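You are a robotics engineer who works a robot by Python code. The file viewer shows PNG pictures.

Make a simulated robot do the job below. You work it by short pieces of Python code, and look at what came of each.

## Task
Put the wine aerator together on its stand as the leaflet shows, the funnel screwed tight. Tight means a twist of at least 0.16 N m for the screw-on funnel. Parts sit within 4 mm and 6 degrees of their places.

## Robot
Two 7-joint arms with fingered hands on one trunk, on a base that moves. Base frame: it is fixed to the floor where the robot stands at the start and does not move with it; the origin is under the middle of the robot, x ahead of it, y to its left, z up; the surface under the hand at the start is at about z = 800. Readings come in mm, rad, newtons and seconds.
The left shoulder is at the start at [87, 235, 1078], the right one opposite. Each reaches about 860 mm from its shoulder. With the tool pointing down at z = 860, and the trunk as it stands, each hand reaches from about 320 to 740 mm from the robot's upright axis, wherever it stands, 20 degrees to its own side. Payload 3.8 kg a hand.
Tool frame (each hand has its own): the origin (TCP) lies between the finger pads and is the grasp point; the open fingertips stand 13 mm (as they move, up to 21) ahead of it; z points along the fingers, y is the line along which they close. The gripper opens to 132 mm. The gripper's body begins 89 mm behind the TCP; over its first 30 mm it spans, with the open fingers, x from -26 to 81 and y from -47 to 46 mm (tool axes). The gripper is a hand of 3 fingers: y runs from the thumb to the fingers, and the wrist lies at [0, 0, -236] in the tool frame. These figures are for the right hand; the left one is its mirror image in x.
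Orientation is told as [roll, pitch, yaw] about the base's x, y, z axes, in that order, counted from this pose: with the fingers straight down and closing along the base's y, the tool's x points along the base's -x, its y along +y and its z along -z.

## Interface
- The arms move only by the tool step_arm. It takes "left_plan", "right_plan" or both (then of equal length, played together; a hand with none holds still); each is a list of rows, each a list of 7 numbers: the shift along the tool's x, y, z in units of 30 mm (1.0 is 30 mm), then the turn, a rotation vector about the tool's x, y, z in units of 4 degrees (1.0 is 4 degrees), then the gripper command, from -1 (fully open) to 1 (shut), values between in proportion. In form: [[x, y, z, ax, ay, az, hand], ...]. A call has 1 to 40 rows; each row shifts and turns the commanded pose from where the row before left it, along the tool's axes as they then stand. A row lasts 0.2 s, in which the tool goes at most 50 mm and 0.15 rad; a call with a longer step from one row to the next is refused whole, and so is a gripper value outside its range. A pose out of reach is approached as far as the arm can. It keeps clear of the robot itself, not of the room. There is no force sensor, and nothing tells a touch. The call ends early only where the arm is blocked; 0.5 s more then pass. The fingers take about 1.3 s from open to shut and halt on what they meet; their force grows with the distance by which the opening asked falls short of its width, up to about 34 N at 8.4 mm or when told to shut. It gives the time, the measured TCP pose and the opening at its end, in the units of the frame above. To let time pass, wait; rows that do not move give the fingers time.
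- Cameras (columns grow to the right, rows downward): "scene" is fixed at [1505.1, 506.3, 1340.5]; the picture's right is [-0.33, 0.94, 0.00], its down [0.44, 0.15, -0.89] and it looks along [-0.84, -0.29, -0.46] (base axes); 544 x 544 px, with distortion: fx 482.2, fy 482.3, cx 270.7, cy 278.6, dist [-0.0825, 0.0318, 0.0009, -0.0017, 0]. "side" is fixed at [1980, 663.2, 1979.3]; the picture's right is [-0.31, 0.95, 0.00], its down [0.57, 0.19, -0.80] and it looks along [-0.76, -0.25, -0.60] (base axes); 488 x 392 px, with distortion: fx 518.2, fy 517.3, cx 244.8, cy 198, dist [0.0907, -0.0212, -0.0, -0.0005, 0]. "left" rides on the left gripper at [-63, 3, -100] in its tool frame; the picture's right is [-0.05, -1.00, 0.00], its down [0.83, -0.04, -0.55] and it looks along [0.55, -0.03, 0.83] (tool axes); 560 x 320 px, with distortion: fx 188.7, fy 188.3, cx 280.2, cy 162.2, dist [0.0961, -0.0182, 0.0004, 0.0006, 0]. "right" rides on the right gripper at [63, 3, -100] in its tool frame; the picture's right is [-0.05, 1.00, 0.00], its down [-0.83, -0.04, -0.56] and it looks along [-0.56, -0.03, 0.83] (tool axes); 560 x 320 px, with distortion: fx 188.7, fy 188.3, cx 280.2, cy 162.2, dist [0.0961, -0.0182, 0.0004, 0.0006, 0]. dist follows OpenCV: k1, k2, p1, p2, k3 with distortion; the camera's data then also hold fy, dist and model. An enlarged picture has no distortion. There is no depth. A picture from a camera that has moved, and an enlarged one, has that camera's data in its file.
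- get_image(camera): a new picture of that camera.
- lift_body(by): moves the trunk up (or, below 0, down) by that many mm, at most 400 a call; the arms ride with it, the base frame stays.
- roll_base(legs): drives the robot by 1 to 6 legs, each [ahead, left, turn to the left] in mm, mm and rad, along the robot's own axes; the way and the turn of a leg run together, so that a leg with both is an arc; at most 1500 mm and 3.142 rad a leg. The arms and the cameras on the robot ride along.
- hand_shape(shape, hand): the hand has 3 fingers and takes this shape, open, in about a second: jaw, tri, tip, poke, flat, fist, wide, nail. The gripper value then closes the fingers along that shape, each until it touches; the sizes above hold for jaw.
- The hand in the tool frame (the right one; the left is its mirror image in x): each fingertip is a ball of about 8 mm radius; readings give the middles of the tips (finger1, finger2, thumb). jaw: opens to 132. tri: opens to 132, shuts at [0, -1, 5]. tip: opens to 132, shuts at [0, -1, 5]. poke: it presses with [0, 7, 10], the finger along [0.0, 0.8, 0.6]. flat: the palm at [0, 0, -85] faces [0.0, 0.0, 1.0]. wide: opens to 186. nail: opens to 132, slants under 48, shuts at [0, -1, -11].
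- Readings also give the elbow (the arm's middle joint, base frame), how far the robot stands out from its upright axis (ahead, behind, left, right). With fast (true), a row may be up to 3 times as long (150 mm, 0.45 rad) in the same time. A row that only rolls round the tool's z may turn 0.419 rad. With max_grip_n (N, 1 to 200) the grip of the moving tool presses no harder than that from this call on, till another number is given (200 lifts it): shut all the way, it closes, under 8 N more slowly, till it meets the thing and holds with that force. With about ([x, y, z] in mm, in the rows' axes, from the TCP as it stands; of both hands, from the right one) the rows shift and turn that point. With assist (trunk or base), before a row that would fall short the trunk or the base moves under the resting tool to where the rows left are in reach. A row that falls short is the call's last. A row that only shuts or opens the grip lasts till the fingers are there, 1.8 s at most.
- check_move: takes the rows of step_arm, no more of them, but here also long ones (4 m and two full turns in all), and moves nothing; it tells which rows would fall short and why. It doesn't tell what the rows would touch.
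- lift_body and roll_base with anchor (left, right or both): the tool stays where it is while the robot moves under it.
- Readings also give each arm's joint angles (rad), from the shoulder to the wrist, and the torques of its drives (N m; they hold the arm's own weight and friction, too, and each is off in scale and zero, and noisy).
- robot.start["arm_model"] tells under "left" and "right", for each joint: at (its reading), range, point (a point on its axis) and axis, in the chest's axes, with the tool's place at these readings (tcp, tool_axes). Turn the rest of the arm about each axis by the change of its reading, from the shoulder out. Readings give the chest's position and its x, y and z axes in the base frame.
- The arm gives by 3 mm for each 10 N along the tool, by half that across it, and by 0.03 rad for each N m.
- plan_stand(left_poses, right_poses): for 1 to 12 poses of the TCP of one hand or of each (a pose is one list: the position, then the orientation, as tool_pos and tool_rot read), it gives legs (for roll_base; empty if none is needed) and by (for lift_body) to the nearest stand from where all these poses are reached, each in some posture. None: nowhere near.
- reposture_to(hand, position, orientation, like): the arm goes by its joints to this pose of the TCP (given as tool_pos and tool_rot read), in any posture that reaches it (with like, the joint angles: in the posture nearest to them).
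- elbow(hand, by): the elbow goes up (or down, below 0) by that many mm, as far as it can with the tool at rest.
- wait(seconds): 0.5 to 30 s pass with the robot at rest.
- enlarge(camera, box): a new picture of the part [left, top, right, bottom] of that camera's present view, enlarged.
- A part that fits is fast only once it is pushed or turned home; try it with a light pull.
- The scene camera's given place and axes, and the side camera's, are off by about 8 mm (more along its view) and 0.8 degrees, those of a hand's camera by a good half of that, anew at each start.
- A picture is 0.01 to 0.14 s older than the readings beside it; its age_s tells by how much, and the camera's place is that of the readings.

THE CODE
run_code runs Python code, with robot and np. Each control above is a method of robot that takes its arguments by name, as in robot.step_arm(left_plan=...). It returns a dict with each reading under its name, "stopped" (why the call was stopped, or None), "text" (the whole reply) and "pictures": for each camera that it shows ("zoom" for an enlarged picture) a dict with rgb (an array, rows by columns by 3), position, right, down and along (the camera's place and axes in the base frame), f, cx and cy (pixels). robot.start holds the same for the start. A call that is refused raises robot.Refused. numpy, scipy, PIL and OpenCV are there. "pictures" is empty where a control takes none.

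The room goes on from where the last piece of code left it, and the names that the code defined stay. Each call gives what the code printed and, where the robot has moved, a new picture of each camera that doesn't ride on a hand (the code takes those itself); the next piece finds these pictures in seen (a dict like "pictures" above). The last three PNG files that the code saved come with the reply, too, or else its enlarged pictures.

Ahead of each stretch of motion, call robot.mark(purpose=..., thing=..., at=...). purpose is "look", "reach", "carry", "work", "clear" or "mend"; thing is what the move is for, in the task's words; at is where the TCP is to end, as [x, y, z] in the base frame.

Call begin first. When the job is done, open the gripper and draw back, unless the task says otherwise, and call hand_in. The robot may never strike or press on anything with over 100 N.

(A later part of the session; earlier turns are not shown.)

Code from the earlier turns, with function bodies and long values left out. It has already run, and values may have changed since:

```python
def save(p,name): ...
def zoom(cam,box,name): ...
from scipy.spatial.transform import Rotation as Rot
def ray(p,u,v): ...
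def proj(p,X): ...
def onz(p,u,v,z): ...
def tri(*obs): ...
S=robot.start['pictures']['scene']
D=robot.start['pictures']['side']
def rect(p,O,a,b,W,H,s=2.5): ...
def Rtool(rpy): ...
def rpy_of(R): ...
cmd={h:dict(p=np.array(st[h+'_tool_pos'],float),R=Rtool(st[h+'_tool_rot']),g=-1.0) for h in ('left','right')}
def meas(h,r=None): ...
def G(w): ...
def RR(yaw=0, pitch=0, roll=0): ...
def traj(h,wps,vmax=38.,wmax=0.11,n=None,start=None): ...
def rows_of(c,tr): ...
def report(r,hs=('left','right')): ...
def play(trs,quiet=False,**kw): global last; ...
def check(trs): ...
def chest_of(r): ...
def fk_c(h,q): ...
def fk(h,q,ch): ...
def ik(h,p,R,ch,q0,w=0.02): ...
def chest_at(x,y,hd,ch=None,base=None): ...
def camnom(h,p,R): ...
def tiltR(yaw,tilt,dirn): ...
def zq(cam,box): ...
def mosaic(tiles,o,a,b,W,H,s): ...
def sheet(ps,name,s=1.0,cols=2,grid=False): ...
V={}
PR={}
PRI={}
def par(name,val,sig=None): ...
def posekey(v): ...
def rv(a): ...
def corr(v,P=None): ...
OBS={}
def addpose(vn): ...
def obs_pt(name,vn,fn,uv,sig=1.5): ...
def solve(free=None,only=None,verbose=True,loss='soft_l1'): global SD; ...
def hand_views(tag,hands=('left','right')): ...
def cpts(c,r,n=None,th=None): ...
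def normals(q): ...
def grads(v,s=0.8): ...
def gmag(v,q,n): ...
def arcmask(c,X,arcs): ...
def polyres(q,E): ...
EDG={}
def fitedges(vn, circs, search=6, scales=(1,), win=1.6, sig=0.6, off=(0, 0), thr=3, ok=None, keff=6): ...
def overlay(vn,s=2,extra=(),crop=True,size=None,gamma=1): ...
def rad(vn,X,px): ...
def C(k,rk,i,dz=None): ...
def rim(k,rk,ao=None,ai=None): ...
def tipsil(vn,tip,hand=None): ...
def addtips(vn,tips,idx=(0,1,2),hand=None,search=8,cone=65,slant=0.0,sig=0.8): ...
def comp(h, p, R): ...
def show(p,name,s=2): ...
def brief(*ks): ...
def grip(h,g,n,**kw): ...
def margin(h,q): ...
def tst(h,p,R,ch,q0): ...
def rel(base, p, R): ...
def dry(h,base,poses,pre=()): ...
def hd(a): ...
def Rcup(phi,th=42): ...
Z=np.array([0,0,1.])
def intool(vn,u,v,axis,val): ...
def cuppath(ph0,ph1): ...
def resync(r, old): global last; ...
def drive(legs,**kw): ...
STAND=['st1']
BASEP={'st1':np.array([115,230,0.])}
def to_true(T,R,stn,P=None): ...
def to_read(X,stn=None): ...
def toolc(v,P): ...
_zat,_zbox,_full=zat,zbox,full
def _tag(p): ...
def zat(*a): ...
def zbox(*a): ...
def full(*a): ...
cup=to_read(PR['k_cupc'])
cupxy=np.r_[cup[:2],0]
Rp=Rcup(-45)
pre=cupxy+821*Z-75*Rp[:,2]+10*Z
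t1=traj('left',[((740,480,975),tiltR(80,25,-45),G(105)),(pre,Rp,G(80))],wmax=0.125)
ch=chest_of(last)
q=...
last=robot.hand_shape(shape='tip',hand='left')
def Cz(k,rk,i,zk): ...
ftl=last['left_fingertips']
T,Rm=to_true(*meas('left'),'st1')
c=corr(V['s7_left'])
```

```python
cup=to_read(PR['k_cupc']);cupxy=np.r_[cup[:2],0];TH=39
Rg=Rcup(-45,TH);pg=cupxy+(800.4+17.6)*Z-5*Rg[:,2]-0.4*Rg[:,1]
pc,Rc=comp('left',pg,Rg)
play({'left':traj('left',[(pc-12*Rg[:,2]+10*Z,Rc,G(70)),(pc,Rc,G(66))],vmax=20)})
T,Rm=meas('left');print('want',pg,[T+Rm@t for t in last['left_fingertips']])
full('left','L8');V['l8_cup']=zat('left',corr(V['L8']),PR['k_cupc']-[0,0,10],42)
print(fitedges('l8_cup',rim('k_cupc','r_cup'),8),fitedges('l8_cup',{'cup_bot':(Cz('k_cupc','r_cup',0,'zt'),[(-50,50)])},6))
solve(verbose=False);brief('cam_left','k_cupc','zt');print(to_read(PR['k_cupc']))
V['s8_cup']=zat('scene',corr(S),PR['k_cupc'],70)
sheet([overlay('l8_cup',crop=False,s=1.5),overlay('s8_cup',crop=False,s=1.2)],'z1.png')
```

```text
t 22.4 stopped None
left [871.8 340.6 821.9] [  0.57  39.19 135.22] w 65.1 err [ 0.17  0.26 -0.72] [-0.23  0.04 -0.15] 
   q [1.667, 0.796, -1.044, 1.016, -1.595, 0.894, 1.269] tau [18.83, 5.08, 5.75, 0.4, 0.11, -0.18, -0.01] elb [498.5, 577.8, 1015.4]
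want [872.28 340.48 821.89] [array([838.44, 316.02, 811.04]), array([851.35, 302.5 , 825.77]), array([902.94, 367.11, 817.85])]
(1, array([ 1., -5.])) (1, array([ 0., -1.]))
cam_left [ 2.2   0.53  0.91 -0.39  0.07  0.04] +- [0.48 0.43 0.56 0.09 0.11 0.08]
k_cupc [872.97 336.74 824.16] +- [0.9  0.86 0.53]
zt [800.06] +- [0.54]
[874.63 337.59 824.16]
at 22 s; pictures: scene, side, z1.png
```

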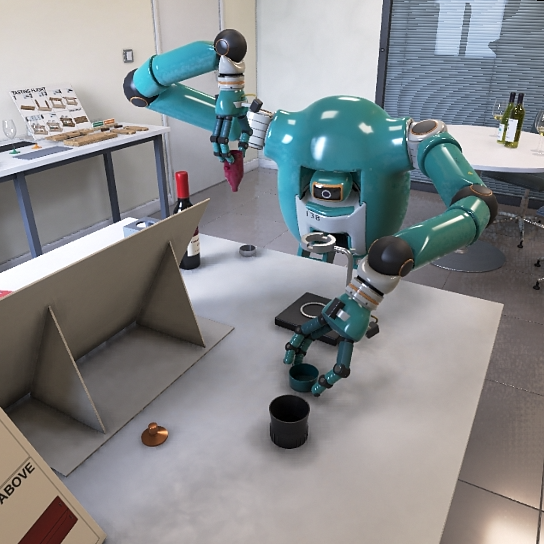

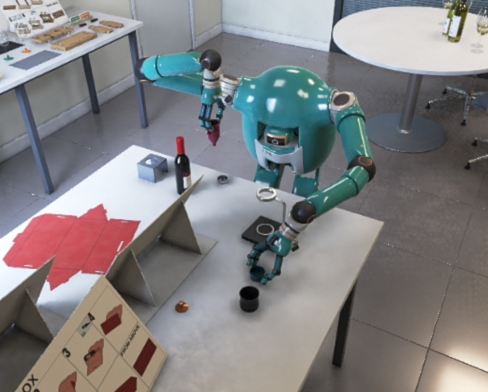

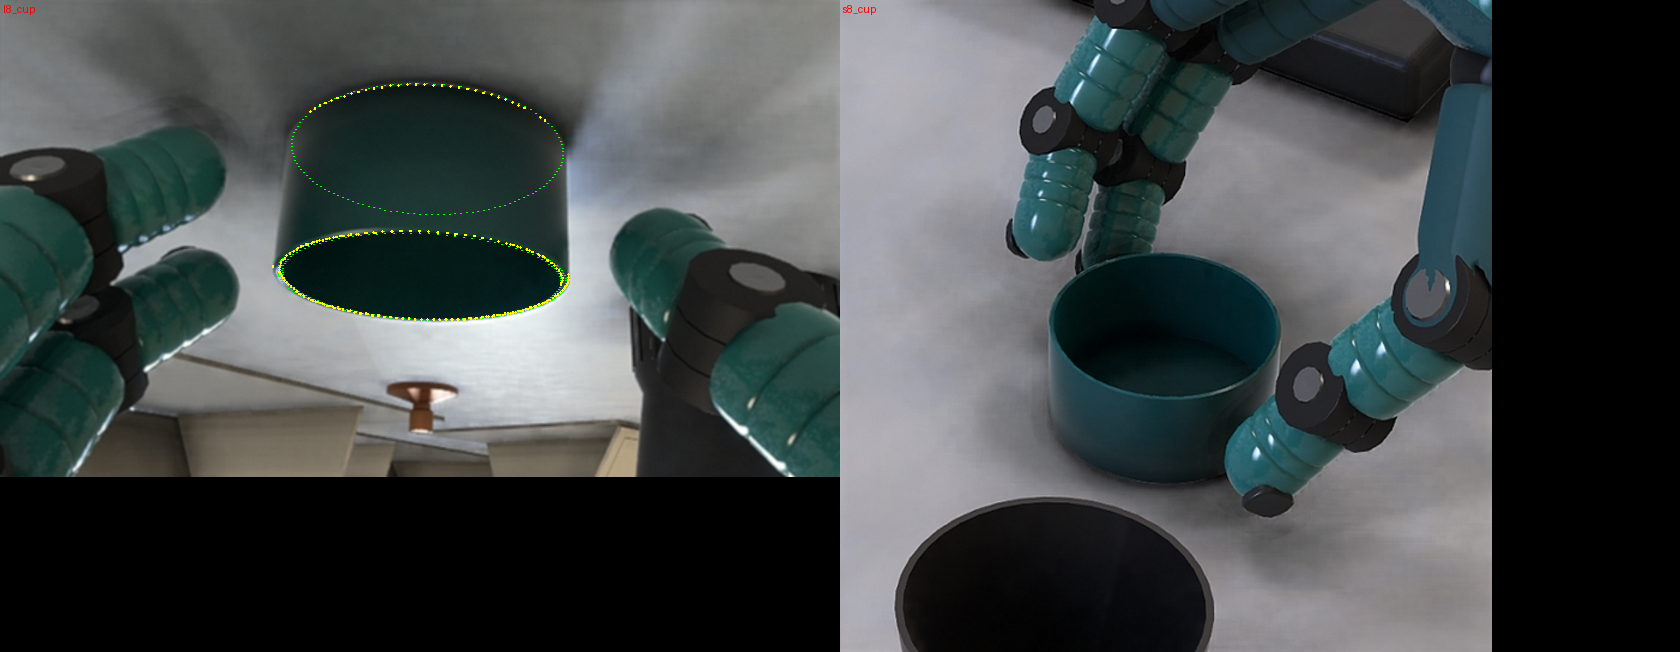

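```python
w=dict(p=cmd['left']['p']+[0.7,-0.6,-1.3],R=cmd['left']['R'],g=G(57))
play({'left':[w,dict(w,g=1.0)]},max_grip_n=8)
T,Rm=meas('left');print(last['left_fingertips'],[T+Rm@t for t in last['left_fingertips']])
full('left','L9');V['l9_cup']=zat('left',corr(V['L9']),PR['k_cupc']-[0,0,10],42)
V['s9_cup']=zat('scene',corr(S),PR['k_cupc'],70)
ex_=[cpts(PR['k_cupc'],24.8),cpts(PR['k_cupc']-[0,0,24.2],24.8)]
sheet([overlay('l9_cup',crop=False,s=1.5,extra=ex_),overlay('s9_cup',crop=False,s=1.2,extra=ex_)],'z1.png')
```

```text
t 24.2 stopped None
left [873.3 339.5 820.4] [  0.69  39.08 135.28] w 42.7 err [ 0.97 -0.24 -0.92] [-0.21  0.18 -0.17] 
   q [1.667, 0.792, -1.042, 1.011, -1.593, 0.894, 1.267] tau [17.74, 5.43, 5.26, 0.57, -0.08, -0.13, 0.02] elb [500.3, 578.5, 1016.8]
[[-11.7, 31.1, 5.6], [12.7, 30.8, 5.7], [0.4, -29.8, 4.2]] [array([847.26, 321.43, 808.97]), array([860.97, 308.27, 824.27]), array([896.49, 358.4 , 817.11])]
at 24 s; pictures: scene, side, z1.png
```

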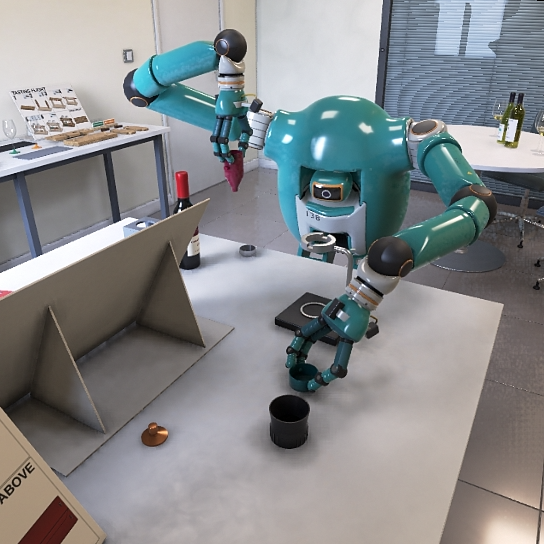

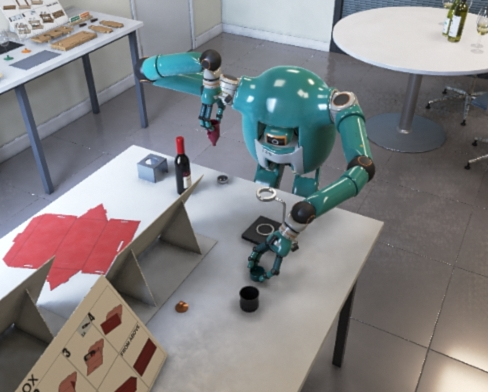

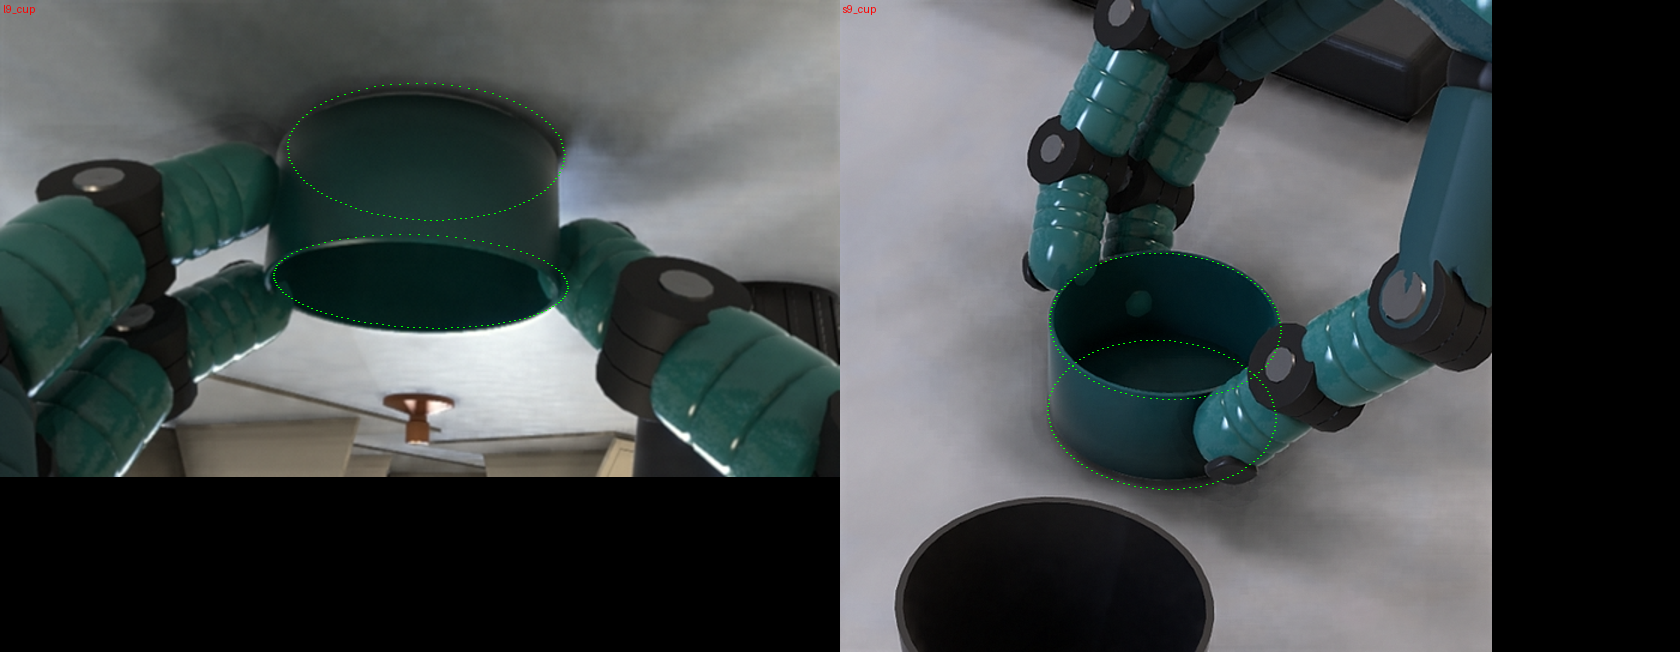

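```python
bring=to_read(PR['k_bringc']);ringxy=np.r_[bring[:2],0];ph=-12
path=[((870,342,900),Rcup(-45,TH)),((850,345,995),Rcup(-44,TH)),((760,335,1028),Rcup(-38,TH)),(ringxy-58*hd(ph)+1026*Z,Rcup(-30,TH)),(ringxy-86*hd(ph)+985*Z,Rcup(-25,TH)),(ringxy-76*hd(ph)+928*Z,Rcup(-17,TH)),(ringxy-14*hd(ph)+853*Z,Rcup(ph,TH))]
t1=traj('left',path,vmax=32)
txt=check({'left':t1});print(len(t1),txt)
# clearance of cup and hand to the stand's ring and post along the path
standpts=np.vstack([cpts(ringxy+z*Z,33) for z in (965,972,980)]+[ringxy+70.3*hd(75.5)+z*Z+5*hd(a) for z in np.arange(820,975,5) for a in range(0,360,60)]+[ringxy+r*hd(75.5)+z*Z for r in range(33,70,4) for z in (967,977)])
def boxd(X,lo,hi): return np.linalg.norm(np.maximum(np.maximum(np.array(lo)-X,X-np.array(hi)),0),axis=1).min()
def handclear(w,h,pts,wd=45):
    X=(pts-w['p'])@w['R'];s=1 if h=='right' else -1;X=X*[s,1,1];k=wd/2
    B={'tips':([-21,-k-18,-8],[21,k+18,14]),'dist':([-24,-k-27,-30],[24,k+27,-8]),'prox':([-24,-k-42,-89],[24,k+42,-30]),'palm':([-28,-47,-140],[28,47,-85]),'cam':([28,-15,-125],[83,20,-85]),'box':([-47,-10,-135],[-26,10,-95]),'wrist':([-35,-35,-280],[35,35,-140])}
    d={n:boxd(X,*b) for n,b in B.items()};n=min(d,key=d.get);return n,round(d[n],1)
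for w in t1[8::2]+[dict(p=ringxy-3*hd(ph)+z*Z,R=Rcup(ph,TH)) for z in (848,840)]:
    X=standpts-(w['p']+3*w['R'][:,2]*[1,1,0]);dc=np.hypot(np.maximum(np.hypot(X[:,0],X[:,1])-25,0),np.maximum(np.maximum(X[:,2]-6,-20-X[:,2]),0)).min()
    print(w['p'].round(),handclear(w,'left',standpts),'cup',round(dc))
```

```text
22 every row is in reach
left fingertips at the last pose, as now bent (base frame): [[644.0, 275.0, 841.0], [663.0, 271.0, 855.0], [665.0, 333.0, 849.0]]
[ 785.  338. 1025.] ('dist', np.float64(49.4)) cup 68
[ 718.  329. 1028.] ('tips', np.float64(23.8)) cup 28
[ 650.  317. 1027.] ('tips', np.float64(23.0)) cup 27
[ 599.  316. 1016.] ('tips', np.float64(36.7)) cup 20
[590. 319. 951.] ('tips', np.float64(25.6)) cup 23
[613. 314. 895.] ('prox', np.float64(40.2)) cup 63
[650. 306. 857.] ('box', np.float64(11.0)) cup 43
[667. 303. 848.] ('box', np.float64(3.3)) cup 41
[667. 303. 840.] ('prox', np.float64(5.1)) cup 41
at 24 s; pictures: scene, side
```

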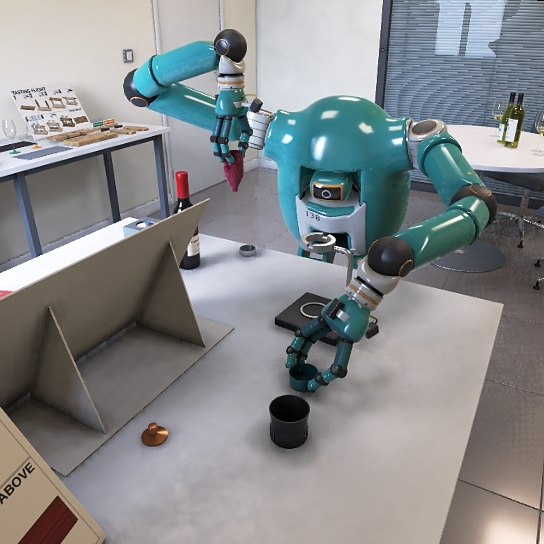

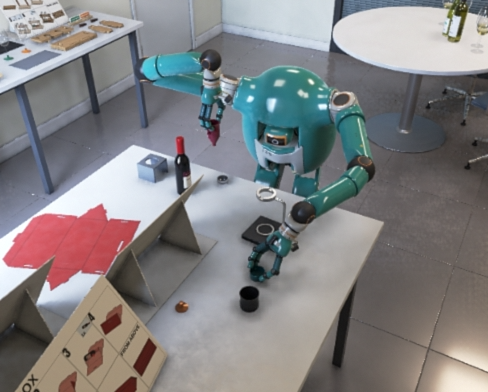

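```python
t1=traj('left',path,vmax=28)
robot.mark(purpose='carry',thing='drip cup',at=[667,303,840])
play({'left':t1})
T,Rm=meas('left');Tt,Rt=to_true(T,Rm,'st1')
full('left','L10');show(V['L10'],'left.png')
V['l10_cup']=zat('left',corr(V['L10']),Tt+[3,0,-15],48)
V['s10_cup']=zat('scene',corr(S),Tt+[5,0,-10],75)
V['s10_all']=zat('scene',corr(S),Tt+[-20,0,70],130)
V['d10_cup']=zat('side',corr(D),Tt+[-20,0,50],130)
sheet([overlay('l10_cup',crop=False,s=1.5),overlay('s10_cup',crop=False,s=1.2),overlay('s10_all',crop=False,s=1.2),overlay('d10_cup',crop=False,s=1.5)],'z1.png')
```

```text
t 29.7 stopped None
left [655.3 304.8 851.4] [  0.    38.79 167.76] w 42.7 err [-0.89 -0.21 -1.6 ] [ 0.04  0.21 -0.24] 
   q [1.527, 0.937, -1.012, 2.185, -2.409, 1.534, 2.854] tau [13.68, 4.0, 5.92, 0.24, -0.75, 0.05, 0.06] elb [470.0, 627.1, 999.5]
at 30 s; pictures: scene, side, left.png, z1.png
```

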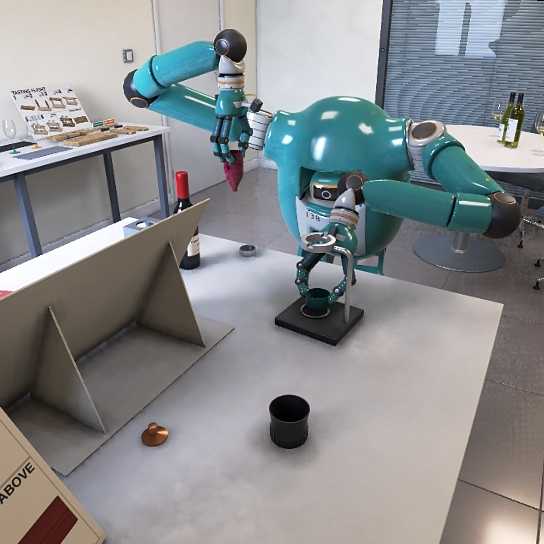

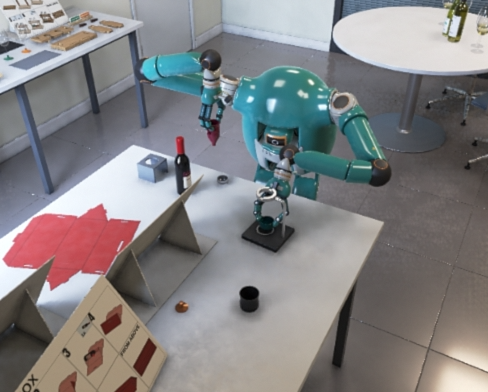

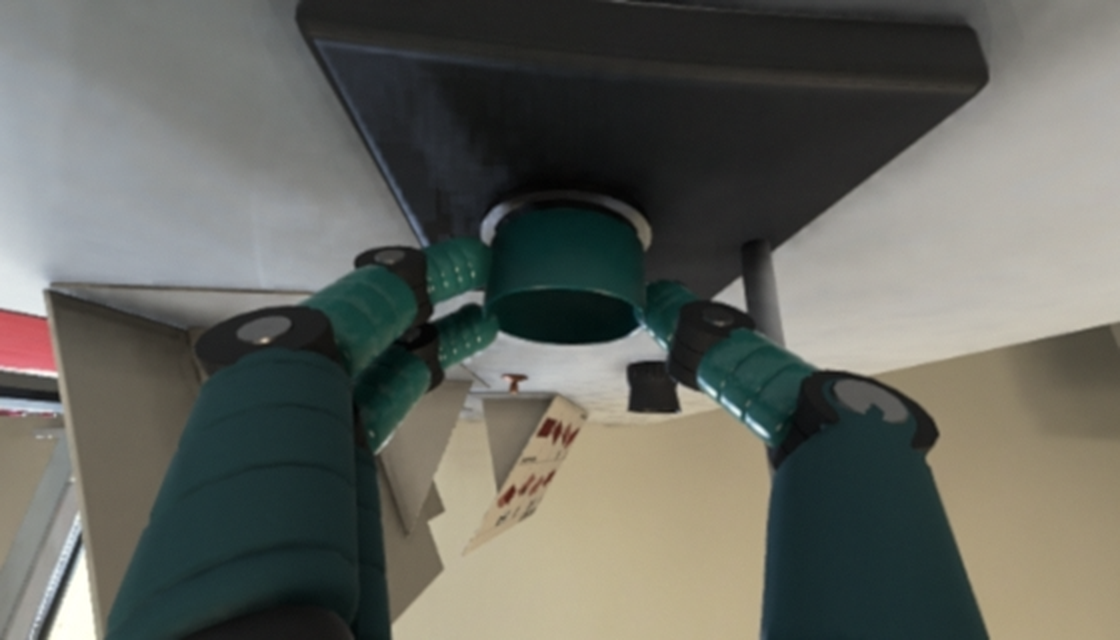

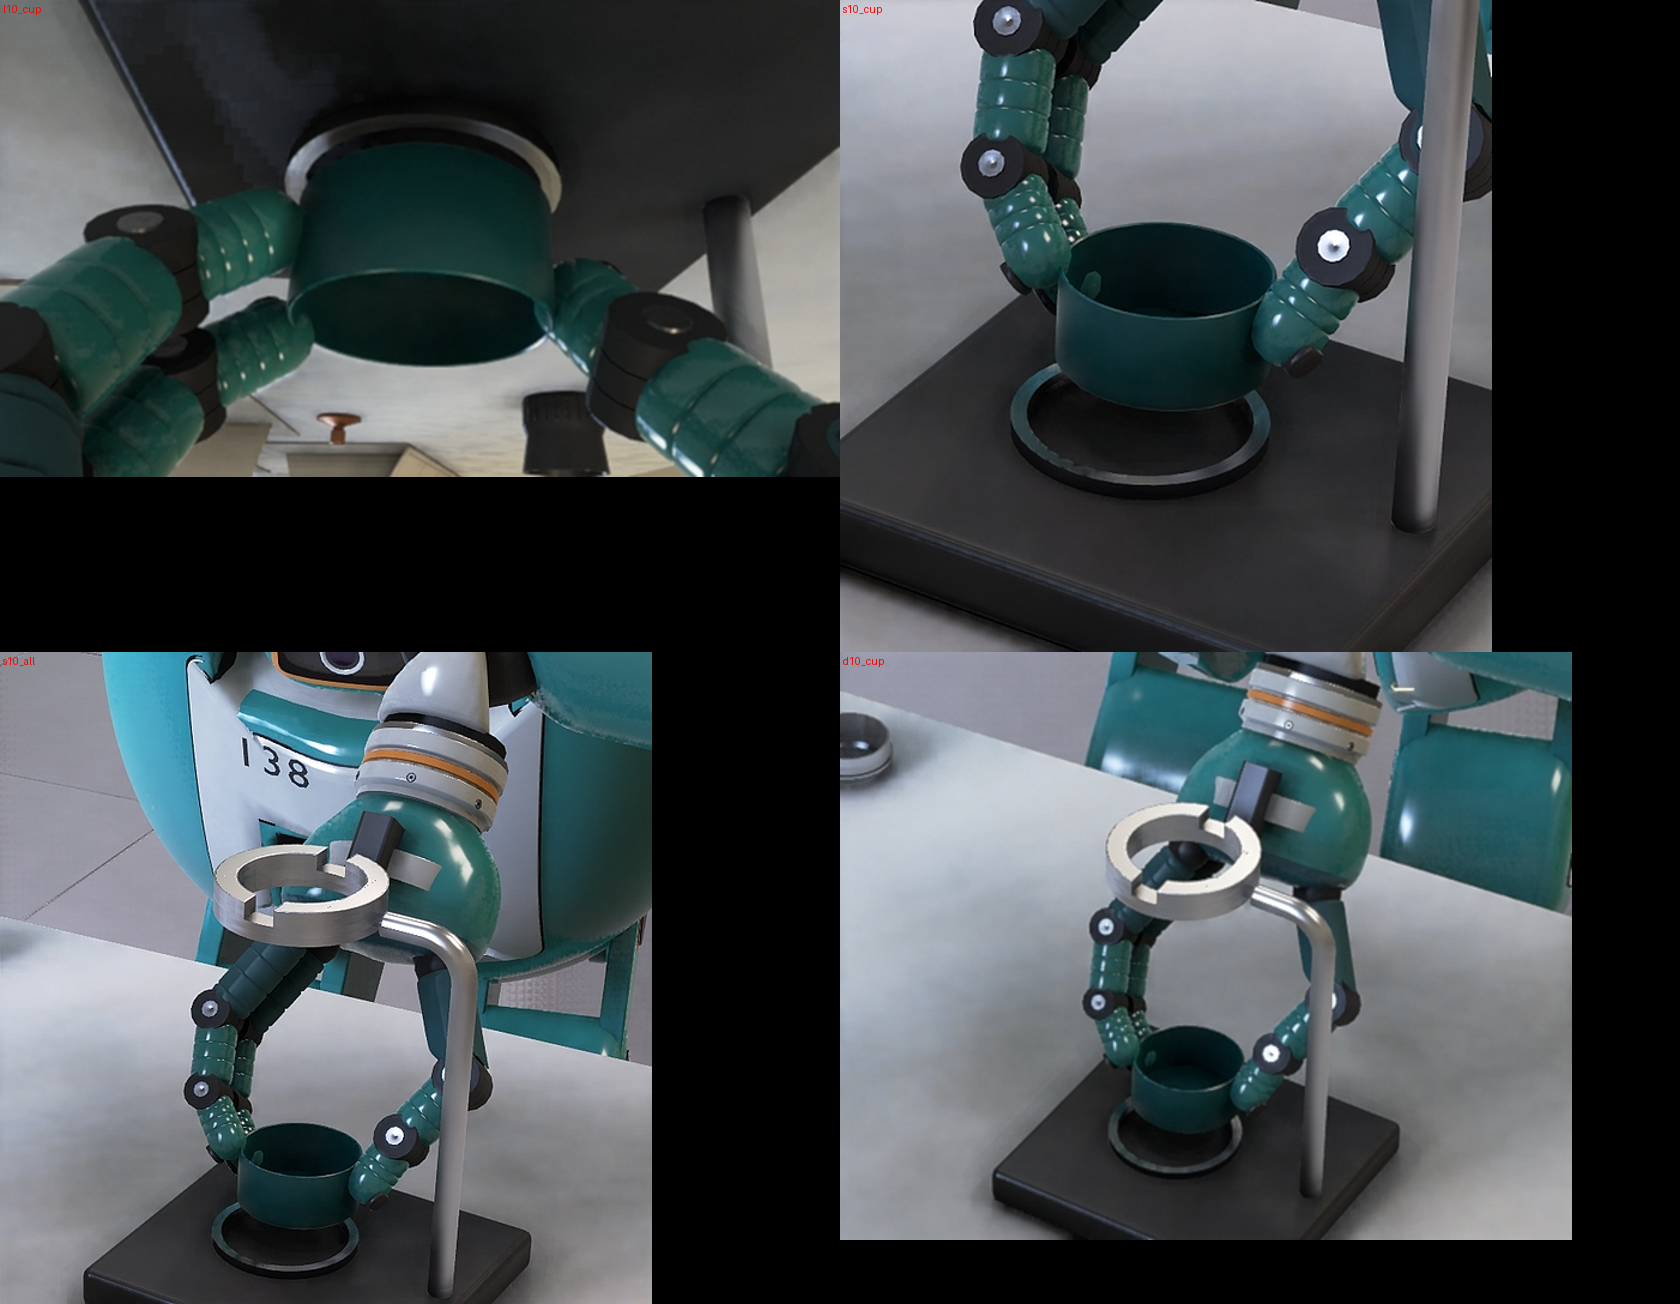

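```python
def held(name,h,center_true,sig=None):
    # object frame fixed in the tool: upright now, origin at center_true
    T,R=to_true(*meas(h),STAND[0]);par(name,np.r_[R.T@(np.array(center_true)-T),0,0],sig or [5,5,5,4,4]);HELD[name]=(h,R.T.copy())
HELD={}
def heldframe(name,vn,P):
    h,Ro=HELD[name];v=V[vn];pv=dict(cam=h,tool=v['tools'][h],st=v['st'])
    T,R=toolc(pv,P);p=P[name]
    return T+R@p[:3],R@Ro@rv([p[3],p[4],0])
def HC(name,vn,r,dz=0):
    h=HELD[name][0];pv=dict(cam=h,tool=V[vn]['tools'][h])
    if posekey(pv) not in PR: par(posekey(pv),np.zeros(6),[.5]*3+[.06]*3)
    def fn(P):
        o,A=heldframe(name,vn,P);rr=P[r[0]][r[1]] if isinstance(r,tuple) else r;d=-P[dz[0]][dz[1]] if isinstance(dz,tuple) else dz
        return o+cpts([0,0,d],rr)@A.T
    return fn
def heldnow(name):
    h,Ro=HELD[name];T,R=meas(h);p=PR[name];return T+R@p[:3],R@Ro@rv([p[3],p[4],0])
held('h_cup','left',Tt+3*hd(ph)+[0,0,4.5]);par('hh_cup',[24.2],0.3)
for it,se in enumerate((12,3)):
    for vn in ('l10_cup','s10_cup'):
        print(fitedges(vn,{'hc_o':(HC('h_cup',vn,('r_cup',0)),None),'hc_b':(HC('h_cup',vn,('r_cup',0),('hh_cup',0)),[(-60,60)])},se,thr=1.5),end=' ')
    print(fitedges('l10_cup',rim('k_bringc','r_bring',[(-95,95)],[(-70,70)]),se,thr=1.5),fitedges('s10_cup',rim('k_bringc','r_bring',[(-95,95)],[(-95,95)]),3,thr=1.5))
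    solve(verbose=False)
brief('st1','cam_left','k_bringc','h_cup',posekey(V['l10_cup']))
o,A=heldframe('h_cup','l10_cup',PR);print('cup bottom',o-24.2*A[:,2],'axis',A[:,2]*57.3,'delta',PR['k_bringc']-(o-24.2*A[:,2]))
sheet([overlay('l10_cup',size=700,gamma=.6),overlay('s10_cup',size=700,gamma=.6)],'z1.png')
```

```text
(1, array([4., 2.])) (1, array([ 0., -2.])) (1, array([ 2., -3.])) (1, array([0., 0.]))
(1, array([0., 0.])) (1, array([0., 0.])) (1, array([0., 0.])) (1, array([0., 0.]))
st1 [-1.72 -0.5  -0.01] +- [0.77 0.91 0.1 ]
cam_left [ 2.43  0.73  1.13 -0.38  0.06  0.03] +- [0.44 0.4  0.5  0.08 0.1  0.08]
k_bringc [667.92 301.58 821.95] +- [0.79 0.54 0.47]
h_cup [ 5.61 -0.88 -2.18 -0.04 -0.72] +- [0.36 0.33 0.55 0.26 0.29]
pose_left_655_305_851 [ 0.44 -0.49  0.11 -0.01 -0.    0.  ] +- [0.42 0.36 0.33 0.06 0.06 0.06]
cup bottom [657.46 303.89 832.53] axis [-0.72  0.05 57.3 ] delta [ 10.45  -2.3  -10.58]
at 30 s; pictures: z1.png
```

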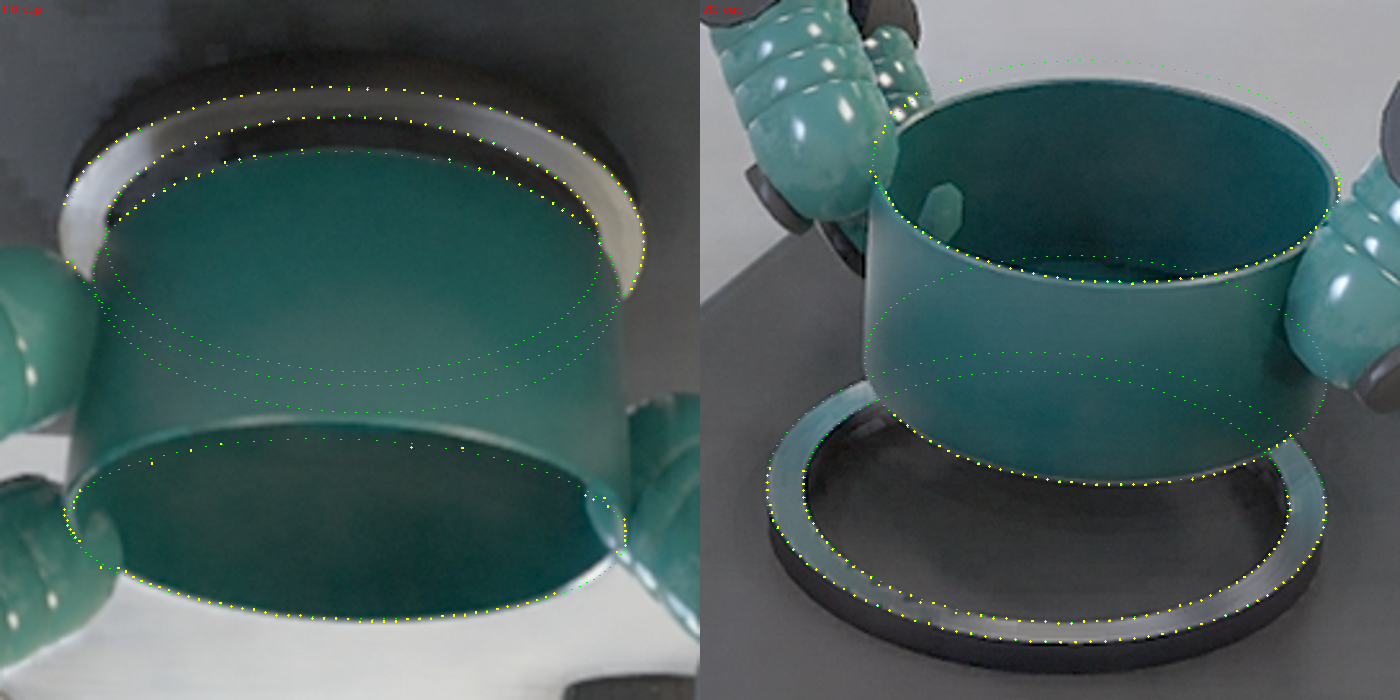

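```python
PR['h_cup'][4]=-4.0
for it,se in enumerate((8,3,2)):
    for vn in ('l10_cup','s10_cup'):
        print(fitedges(vn,{'hc_o':(HC('h_cup',vn,('r_cup',0)),None)},se,thr=1.5,win=2.4),fitedges(vn,{'hc_b':(HC('h_cup',vn,('r_cup',0),('hh_cup',0)),[(-60,60)])},se,thr=1.,win=2.4),end=' ')
    solve(verbose=False)
brief('st1','cam_left','k_bringc','h_cup','hh_cup',posekey(V['l10_cup']))
o,A=heldframe('h_cup','l10_cup',PR);print('cup bottom',o-24.2*A[:,2],'axis',A[:,2]*57.3,'delta',PR['k_bringc']-(o-24.2*A[:,2]))
sheet([overlay('l10_cup',size=700,gamma=.6),overlay('s10_cup',size=700,gamma=.6)],'z1.png')
```

```text
(1, array([-1., -3.])) (1, array([-1., -8.])) (1, array([0., 4.])) (1, array([1., 2.])) (1, array([-1.,  1.])) (1, array([ 0., -1.])) (1, array([-1.,  1.])) (1, array([1., 0.])) (1, array([0., 0.])) (1, array([0., 0.])) (1, array([0., 1.])) (1, array([1., 0.])) st1 [-1.61 -0.49  0.  ] +- [0.78 0.92 0.1 ]
cam_left [ 2.67  0.81  1.56 -0.34  0.02  0.04] +- [0.47 0.41 0.53 0.09 0.1  0.08]
k_bringc [667.87 301.73 822.09] +- [0.78 0.65 0.49]
h_cup [ 2.88 -0.06 -3.25  0.6  -4.08] +- [0.39 0.33 0.59 0.25 0.21]
hh_cup [24.09] +- [0.11]
pose_left_655_305_851 [ 1.54 -0.57 -0.78 -0.    0.02 -0.  ] +- [0.55 0.38 0.39 0.06 0.06 0.06]
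cup bottom [657.17 304.02 830.83] axis [-4.06 -0.6  57.15] delta [10.7  -2.29 -8.74]
at 30 s; pictures: z1.png
```

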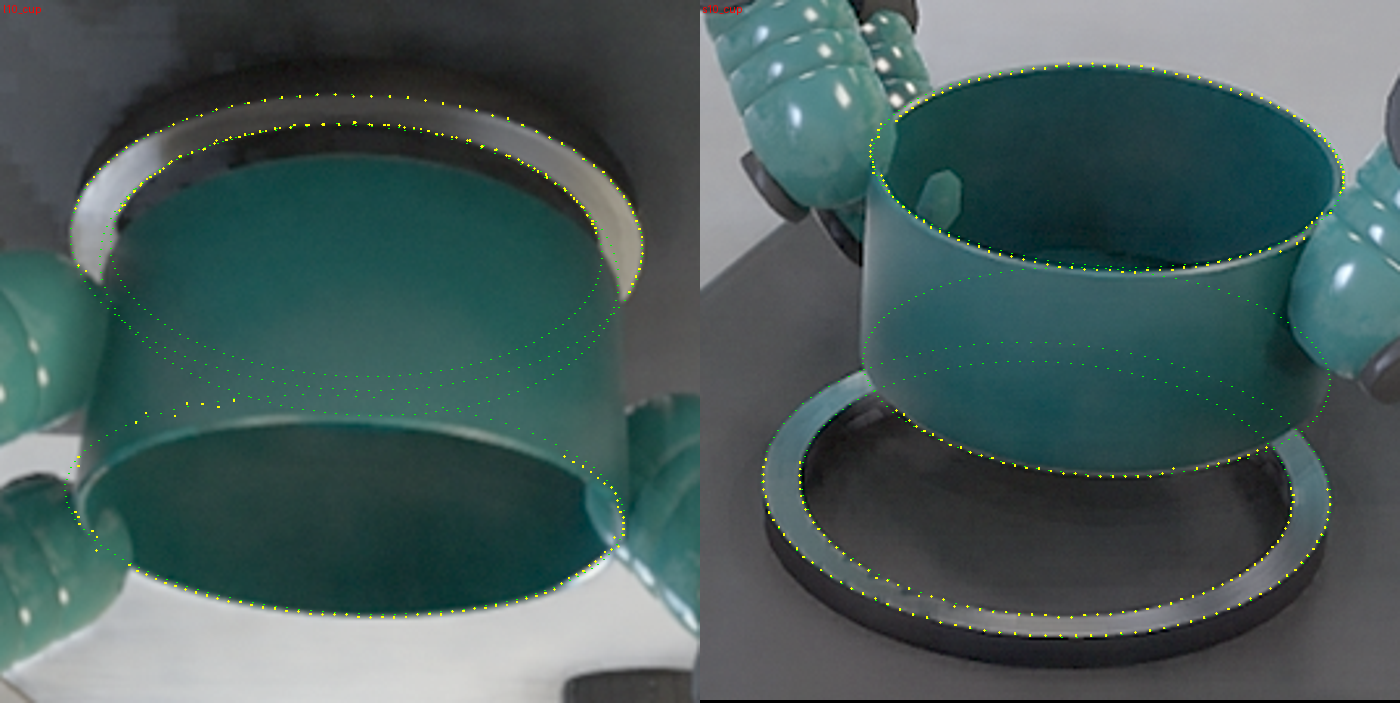

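```python
def drop(nm,vn): OBS.pop(nm+'@'+vn,None);EDG.pop((vn,nm),None)
drop('hc_o','l10_cup');drop('hc_b','l10_cup');PR[posekey(V['l10_cup'])][:]=0
fitedges('l10_cup',{'hc_far':(HC('h_cup','l10_cup',('r_cup',0)),[(100,260)])},4,thr=3,win=2.4)
solve(verbose=False);brief('h_cup')
for it,se in enumerate((7,2,2)):
    vn='l10_cup'
    print(fitedges(vn,{'hc_far':(HC('h_cup',vn,('r_cup',0)),[(110,250)])},se,thr=3,win=2.),fitedges(vn,{'hc_near':(HC('h_cup',vn,('r_cup',1)),[(-60,60)])},se,thr=2,win=2.),fitedges(vn,{'hc_b':(HC('h_cup',vn,('r_cup',0),('hh_cup',0)),[(-40,40)])},se,thr=1,win=2.))
    vn='s10_cup'
    print(fitedges(vn,{'hc_o':(HC('h_cup',vn,('r_cup',0)),[(100,260)]),'hc_near':(HC('h_cup',vn,('r_cup',1)),[(-70,70)])},2,thr=2,win=2.),fitedges(vn,{'hc_b':(HC('h_cup',vn,('r_cup',0),('hh_cup',0)),[(-60,60)])},2,thr=1.,win=2.))
    solve(verbose=False)
brief('st1','cam_left','k_bringc','h_cup','hh_cup',posekey(V['l10_cup']))
o,A=heldframe('h_cup','l10_cup',PR);print('cup bottom',o-24.2*A[:,2],'axis',A[:,2]*57.3,'delta',PR['k_bringc']-(o-24.2*A[:,2]))
sheet([overlay('l10_cup',size=700,gamma=.6),overlay('s10_cup',size=700,gamma=.6)],'z1.png')
```

```text
h_cup [ 4.06 -0.44 -2.28  0.1  -3.66] +- [0.53 0.36 0.67 0.27 0.27]
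(1, array([0., 0.])) (1, array([1., 3.])) (1, array([ 0., -6.]))
(1, array([-1.,  1.])) (1, array([0., 0.]))
(1, array([1., 0.])) (1, array([1., 1.])) (1, array([ 0., -1.]))
(1, array([-1.,  0.])) (1, array([ 0., -1.]))
(1, array([1., 0.])) (1, array([2., 1.])) (1, array([ 0., -1.]))
(1, array([-1.,  0.])) (1, array([ 0., -1.]))
st1 [-1.53 -0.92  0.02] +- [0.82 0.92 0.1 ]
cam_left [ 2.06  0.87  2.3  -0.24  0.23  0.09] +- [0.48 0.41 0.56 0.09 0.1  0.08]
k_bringc [667.5  301.67 822.24] +- [0.79 0.67 0.51]
h_cup [ 1.69 -0.17 -5.67  0.46 -2.15] +- [0.42 0.35 0.63 0.2  0.15]
hh_cup [23.94] +- [0.11]
pose_left_655_305_851 [ 3.33 -0.88 -1.94  0.03 -0.07  0.01] +- [0.61 0.41 0.44 0.06 0.07 0.06]
cup bottom [655.86 304.   830.75] axis [-2.22 -0.49 57.25] delta [11.63 -2.33 -8.51]
at 30 s; pictures: z1.png
```

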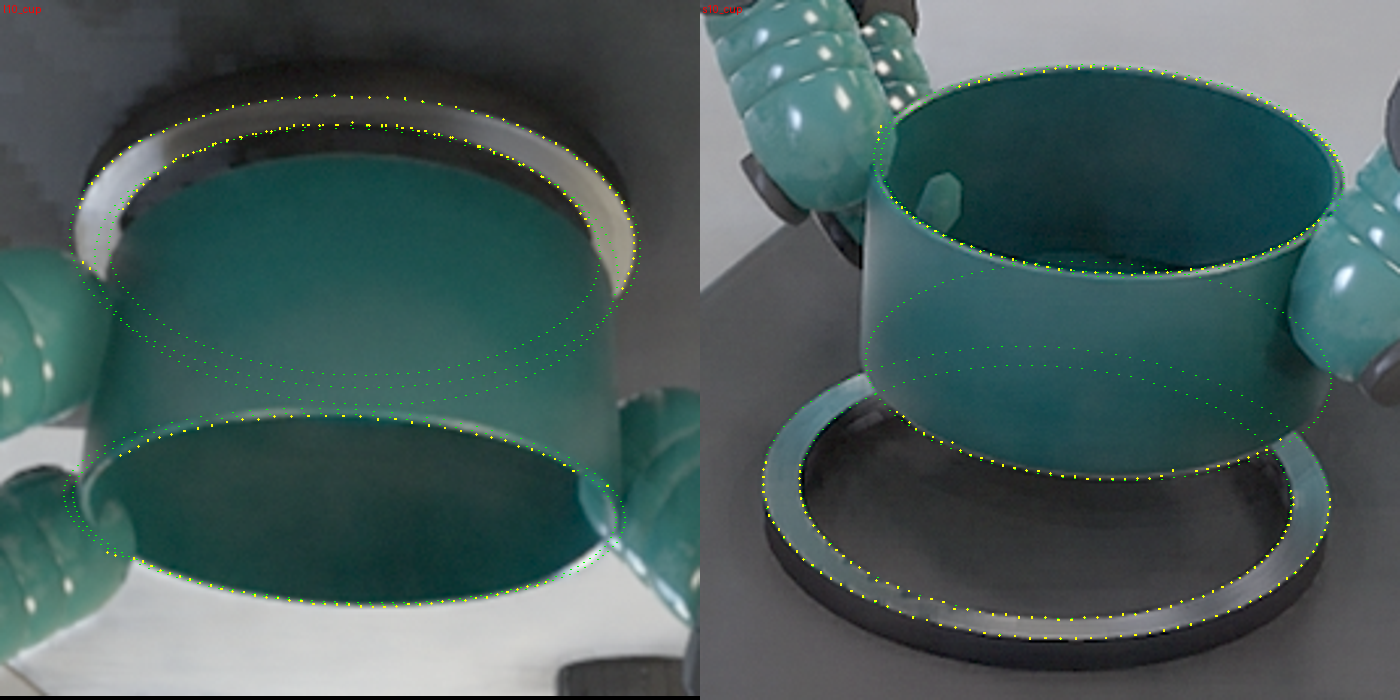

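```python
vn='l10_cup';drop('hc_b',vn);solve(verbose=False);brief('h_cup')
for it in range(2):
    print(fitedges(vn,{'hc_far':(HC('h_cup',vn,('r_cup',0)),[(100,260)]),'hc_near':(HC('h_cup',vn,('r_cup',1)),[(-70,70)])},2,thr=2,win=2.),fitedges(vn,{'hc_b':(HC('h_cup',vn,('r_cup',0),('hh_cup',0)),[(-40,40)])},1,thr=1,win=3.),fitedges('l10_cup',rim('k_bringc','r_bring',[(-95,95)],[(-70,70)]),2,thr=1.5))
    solve(verbose=False)
brief('st1','cam_left','k_bringc','h_cup','hh_cup',posekey(V['l10_cup']))
o,A=heldframe('h_cup','l10_cup',PR);print('cup bottom',o-24.2*A[:,2],'axis',A[:,2]*57.3,'delta',PR['k_bringc']-(o-24.2*A[:,2]))
sheet([overlay('l10_cup',size=700,gamma=.6),overlay('s10_cup',size=700,gamma=.6)],'z1.png')
```

```text
h_cup [ 4.78 -0.85 -1.85  0.23 -2.88] +- [0.44 0.34 0.62 0.19 0.15]
(1, array([0., 0.])) (1, array([0., 0.])) (1, array([0., 0.]))
(1, array([0., 0.])) (1, array([0., 0.])) (1, array([0., 0.]))
st1 [-1.6 -0.5 -0. ] +- [0.73 0.87 0.1 ]
cam_left [ 2.45  0.8   1.5  -0.33  0.08  0.05] +- [0.44 0.4  0.52 0.08 0.1  0.08]
k_bringc [667.88 301.67 821.99] +- [0.72 0.62 0.48]
h_cup [ 4.82 -0.87 -1.76  0.33 -2.91] +- [0.38 0.33 0.56 0.19 0.14]
hh_cup [23.43] +- [0.1]
pose_left_655_305_851 [ 0.83 -0.5  -0.23  0.01 -0.01 -0.  ] +- [0.47 0.37 0.34 0.06 0.06 0.06]
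cup bottom [658.53 304.22 831.39] axis [-2.92 -0.34 57.22] delta [ 9.35 -2.55 -9.4 ]
at 30 s; pictures: z1.png
```

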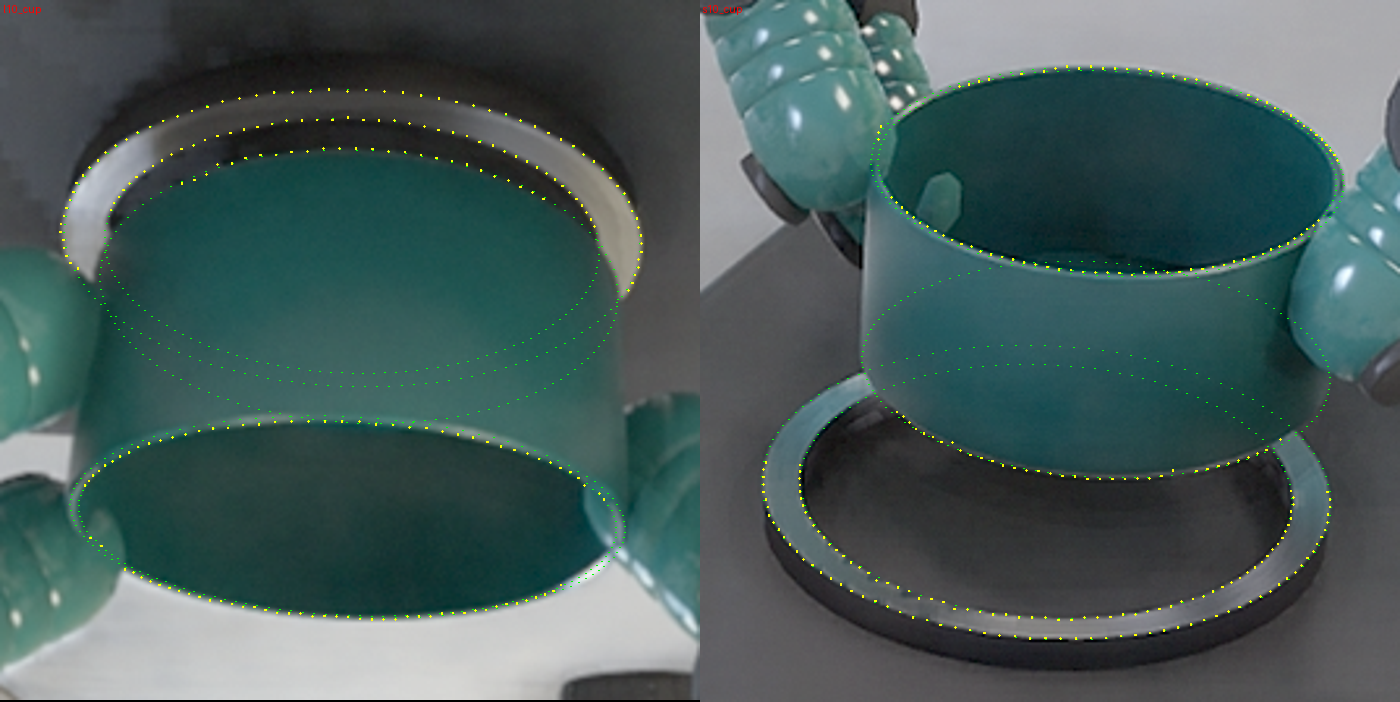

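```python
def move_obj(h,pt,target,dR=np.eye(3),via=(),**kw):
    # move the tool so that the point pt (riding with it) goes to target, turning by dR about it
    c=cmd[h];off=c['p']-pt
    wps=[(np.array(t)+dR@off,dR@c['R']) for t in (*via,target)]
    return play({h:traj(h,wps,**kw)})
def level(ax,frac=1.0):
    v=np.cross(ax,[0,0,1.]);return Rot.from_rotvec(v*frac).as_matrix()
b=o-24.0*A[:,2]
move_obj('left',b,np.r_[PR['k_bringc'][:2],825.5],level(A[:,2],.5),vmax=6)
Tt,Rt=to_true(*meas('left'),'st1')
full('left','L11')
V['l11_cup']=zat('left',corr(V['L11']),Tt+[3,0,-15],48)
V['s11_cup']=zat('scene',corr(S),Tt+[5,0,-10],75)
for it in range(2):
    for vn in ('l11_cup','s11_cup'):
        print(fitedges(vn,{'hc_far':(HC('h_cup',vn,('r_cup',0)),[(100,260)]),'hc_near':(HC('h_cup',vn,('r_cup',1)),[(-70,70)])},3,thr=2,win=2.),fitedges(vn,{'k_bringc_o':(C('k_bringc','r_bring',0),[(-85,85)])},3,thr=1.5),end=' ')
    solve(verbose=False)
brief('k_bringc','h_cup',posekey(V['l11_cup']))
o,A=heldframe('h_cup','l11_cup',PR);print('cup bottom',o-24*A[:,2],'axis',A[:,2]*57.3,'delta',PR['k_bringc']-(o-24*A[:,2]))
sheet([overlay('l11_cup',size=700,gamma=.6),overlay('s11_cup',size=700,gamma=.6)],'z1.png')
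```

```text
t 30.8 stopped None
left [666.2 302.  845.4] [  0.74  37.7  168.39] w 42.7 err [ 0.11 -0.52 -1.56] [-0.14 -0.07 -0.07] 
   q [1.527, 0.922, -1.009, 2.129, -2.391, 1.506, 2.827] tau [14.47, 3.8, 6.03, 0.06, -0.6, 0.16, 0.09] elb [472.3, 629.4, 994.5]
(1, array([-3., -3.])) (1, array([-2., -3.])) (1, array([-2.,  0.])) (1, array([0., 0.])) (1, array([-3., -2.])) (1, array([-1.,  0.])) (1, array([-1.,  0.])) (1, array([0., 0.])) k_bringc [667.95 301.73 821.81] +- [0.77 0.65 0.47]
h_cup [ 4.85 -0.45 -1.16  0.29 -3.01] +- [0.35 0.31 0.51 0.15 0.12]
pose_left_666_302_845 [ 0.34  0.17  0.41  0.04 -0.03  0.  ] +- [0.33 0.3  0.29 0.06 0.06 0.06]
cup bottom [668.96 301.67 825.7 ] axis [-1.85  0.01 57.27] delta [-1.01  0.07 -3.9 ]
at 31 s; pictures: scene, side, z1.png
```

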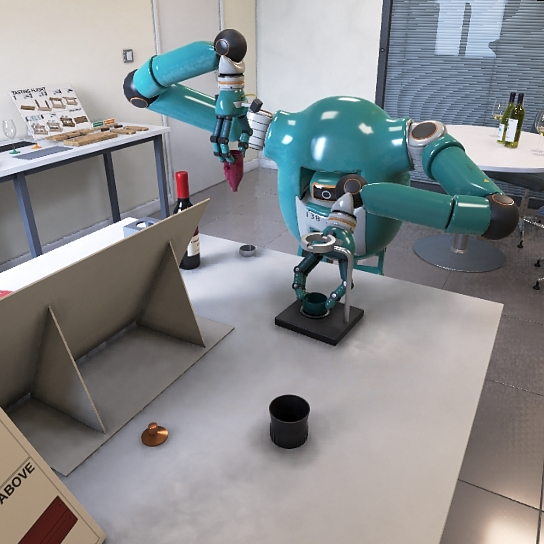

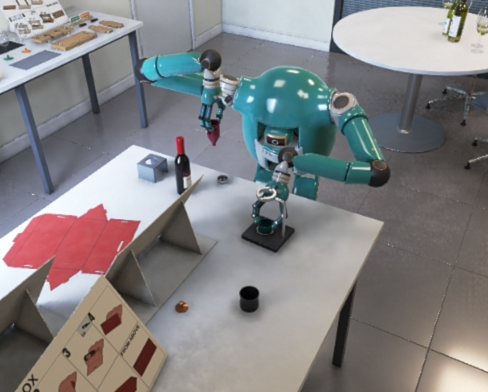

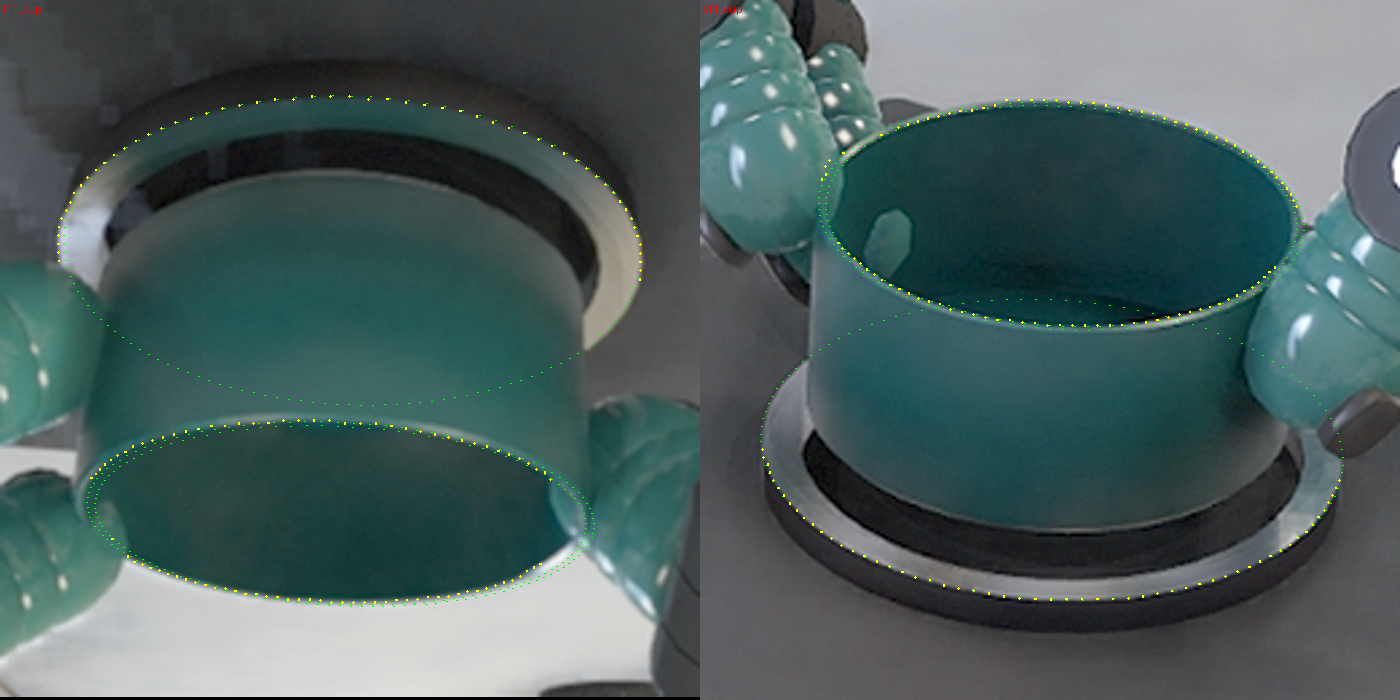

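```python
c0=cmd['left']
play({'left':[dict(p=c0['p']+d,R=c0['R'],g=1.0) for d in (np.array([-.8,.1,-1.5]),np.array([-1.,.1,-3.8]),np.array([-1.,.1,-5.5]))]})
Tt,Rt=to_true(*meas('left'),'st1')
full('left','L12')
V['l12_cup']=zat('left',corr(V['L12']),Tt+[3,0,-15],48)
V['s12_cup']=zat('scene',corr(S),Tt+[5,0,-10],75)
seat=[cpts(PR['k_bringc'],30),cpts(np.r_[PR['k_bringc'][:2],818.5+24],24.8)]
sheet([overlay('l12_cup',size=700,gamma=.6,extra=seat),overlay('s12_cup',size=700,gamma=.6,extra=seat)],'z1.png')
```

```text
t 31.7 stopped None
left [665.  302.6 841. ] [  0.74  37.7  168.39] w 42.7 err [-0.09 -0.02 -0.46] [-0.14 -0.07 -0.07] 
   q [1.517, 0.92, -1.014, 2.131, -2.403, 1.501, 2.829] tau [13.25, 4.04, 5.71, 0.41, -0.67, 0.0, 0.01] elb [470.7, 624.9, 991.9]
at 32 s; pictures: scene, side, z1.png
```

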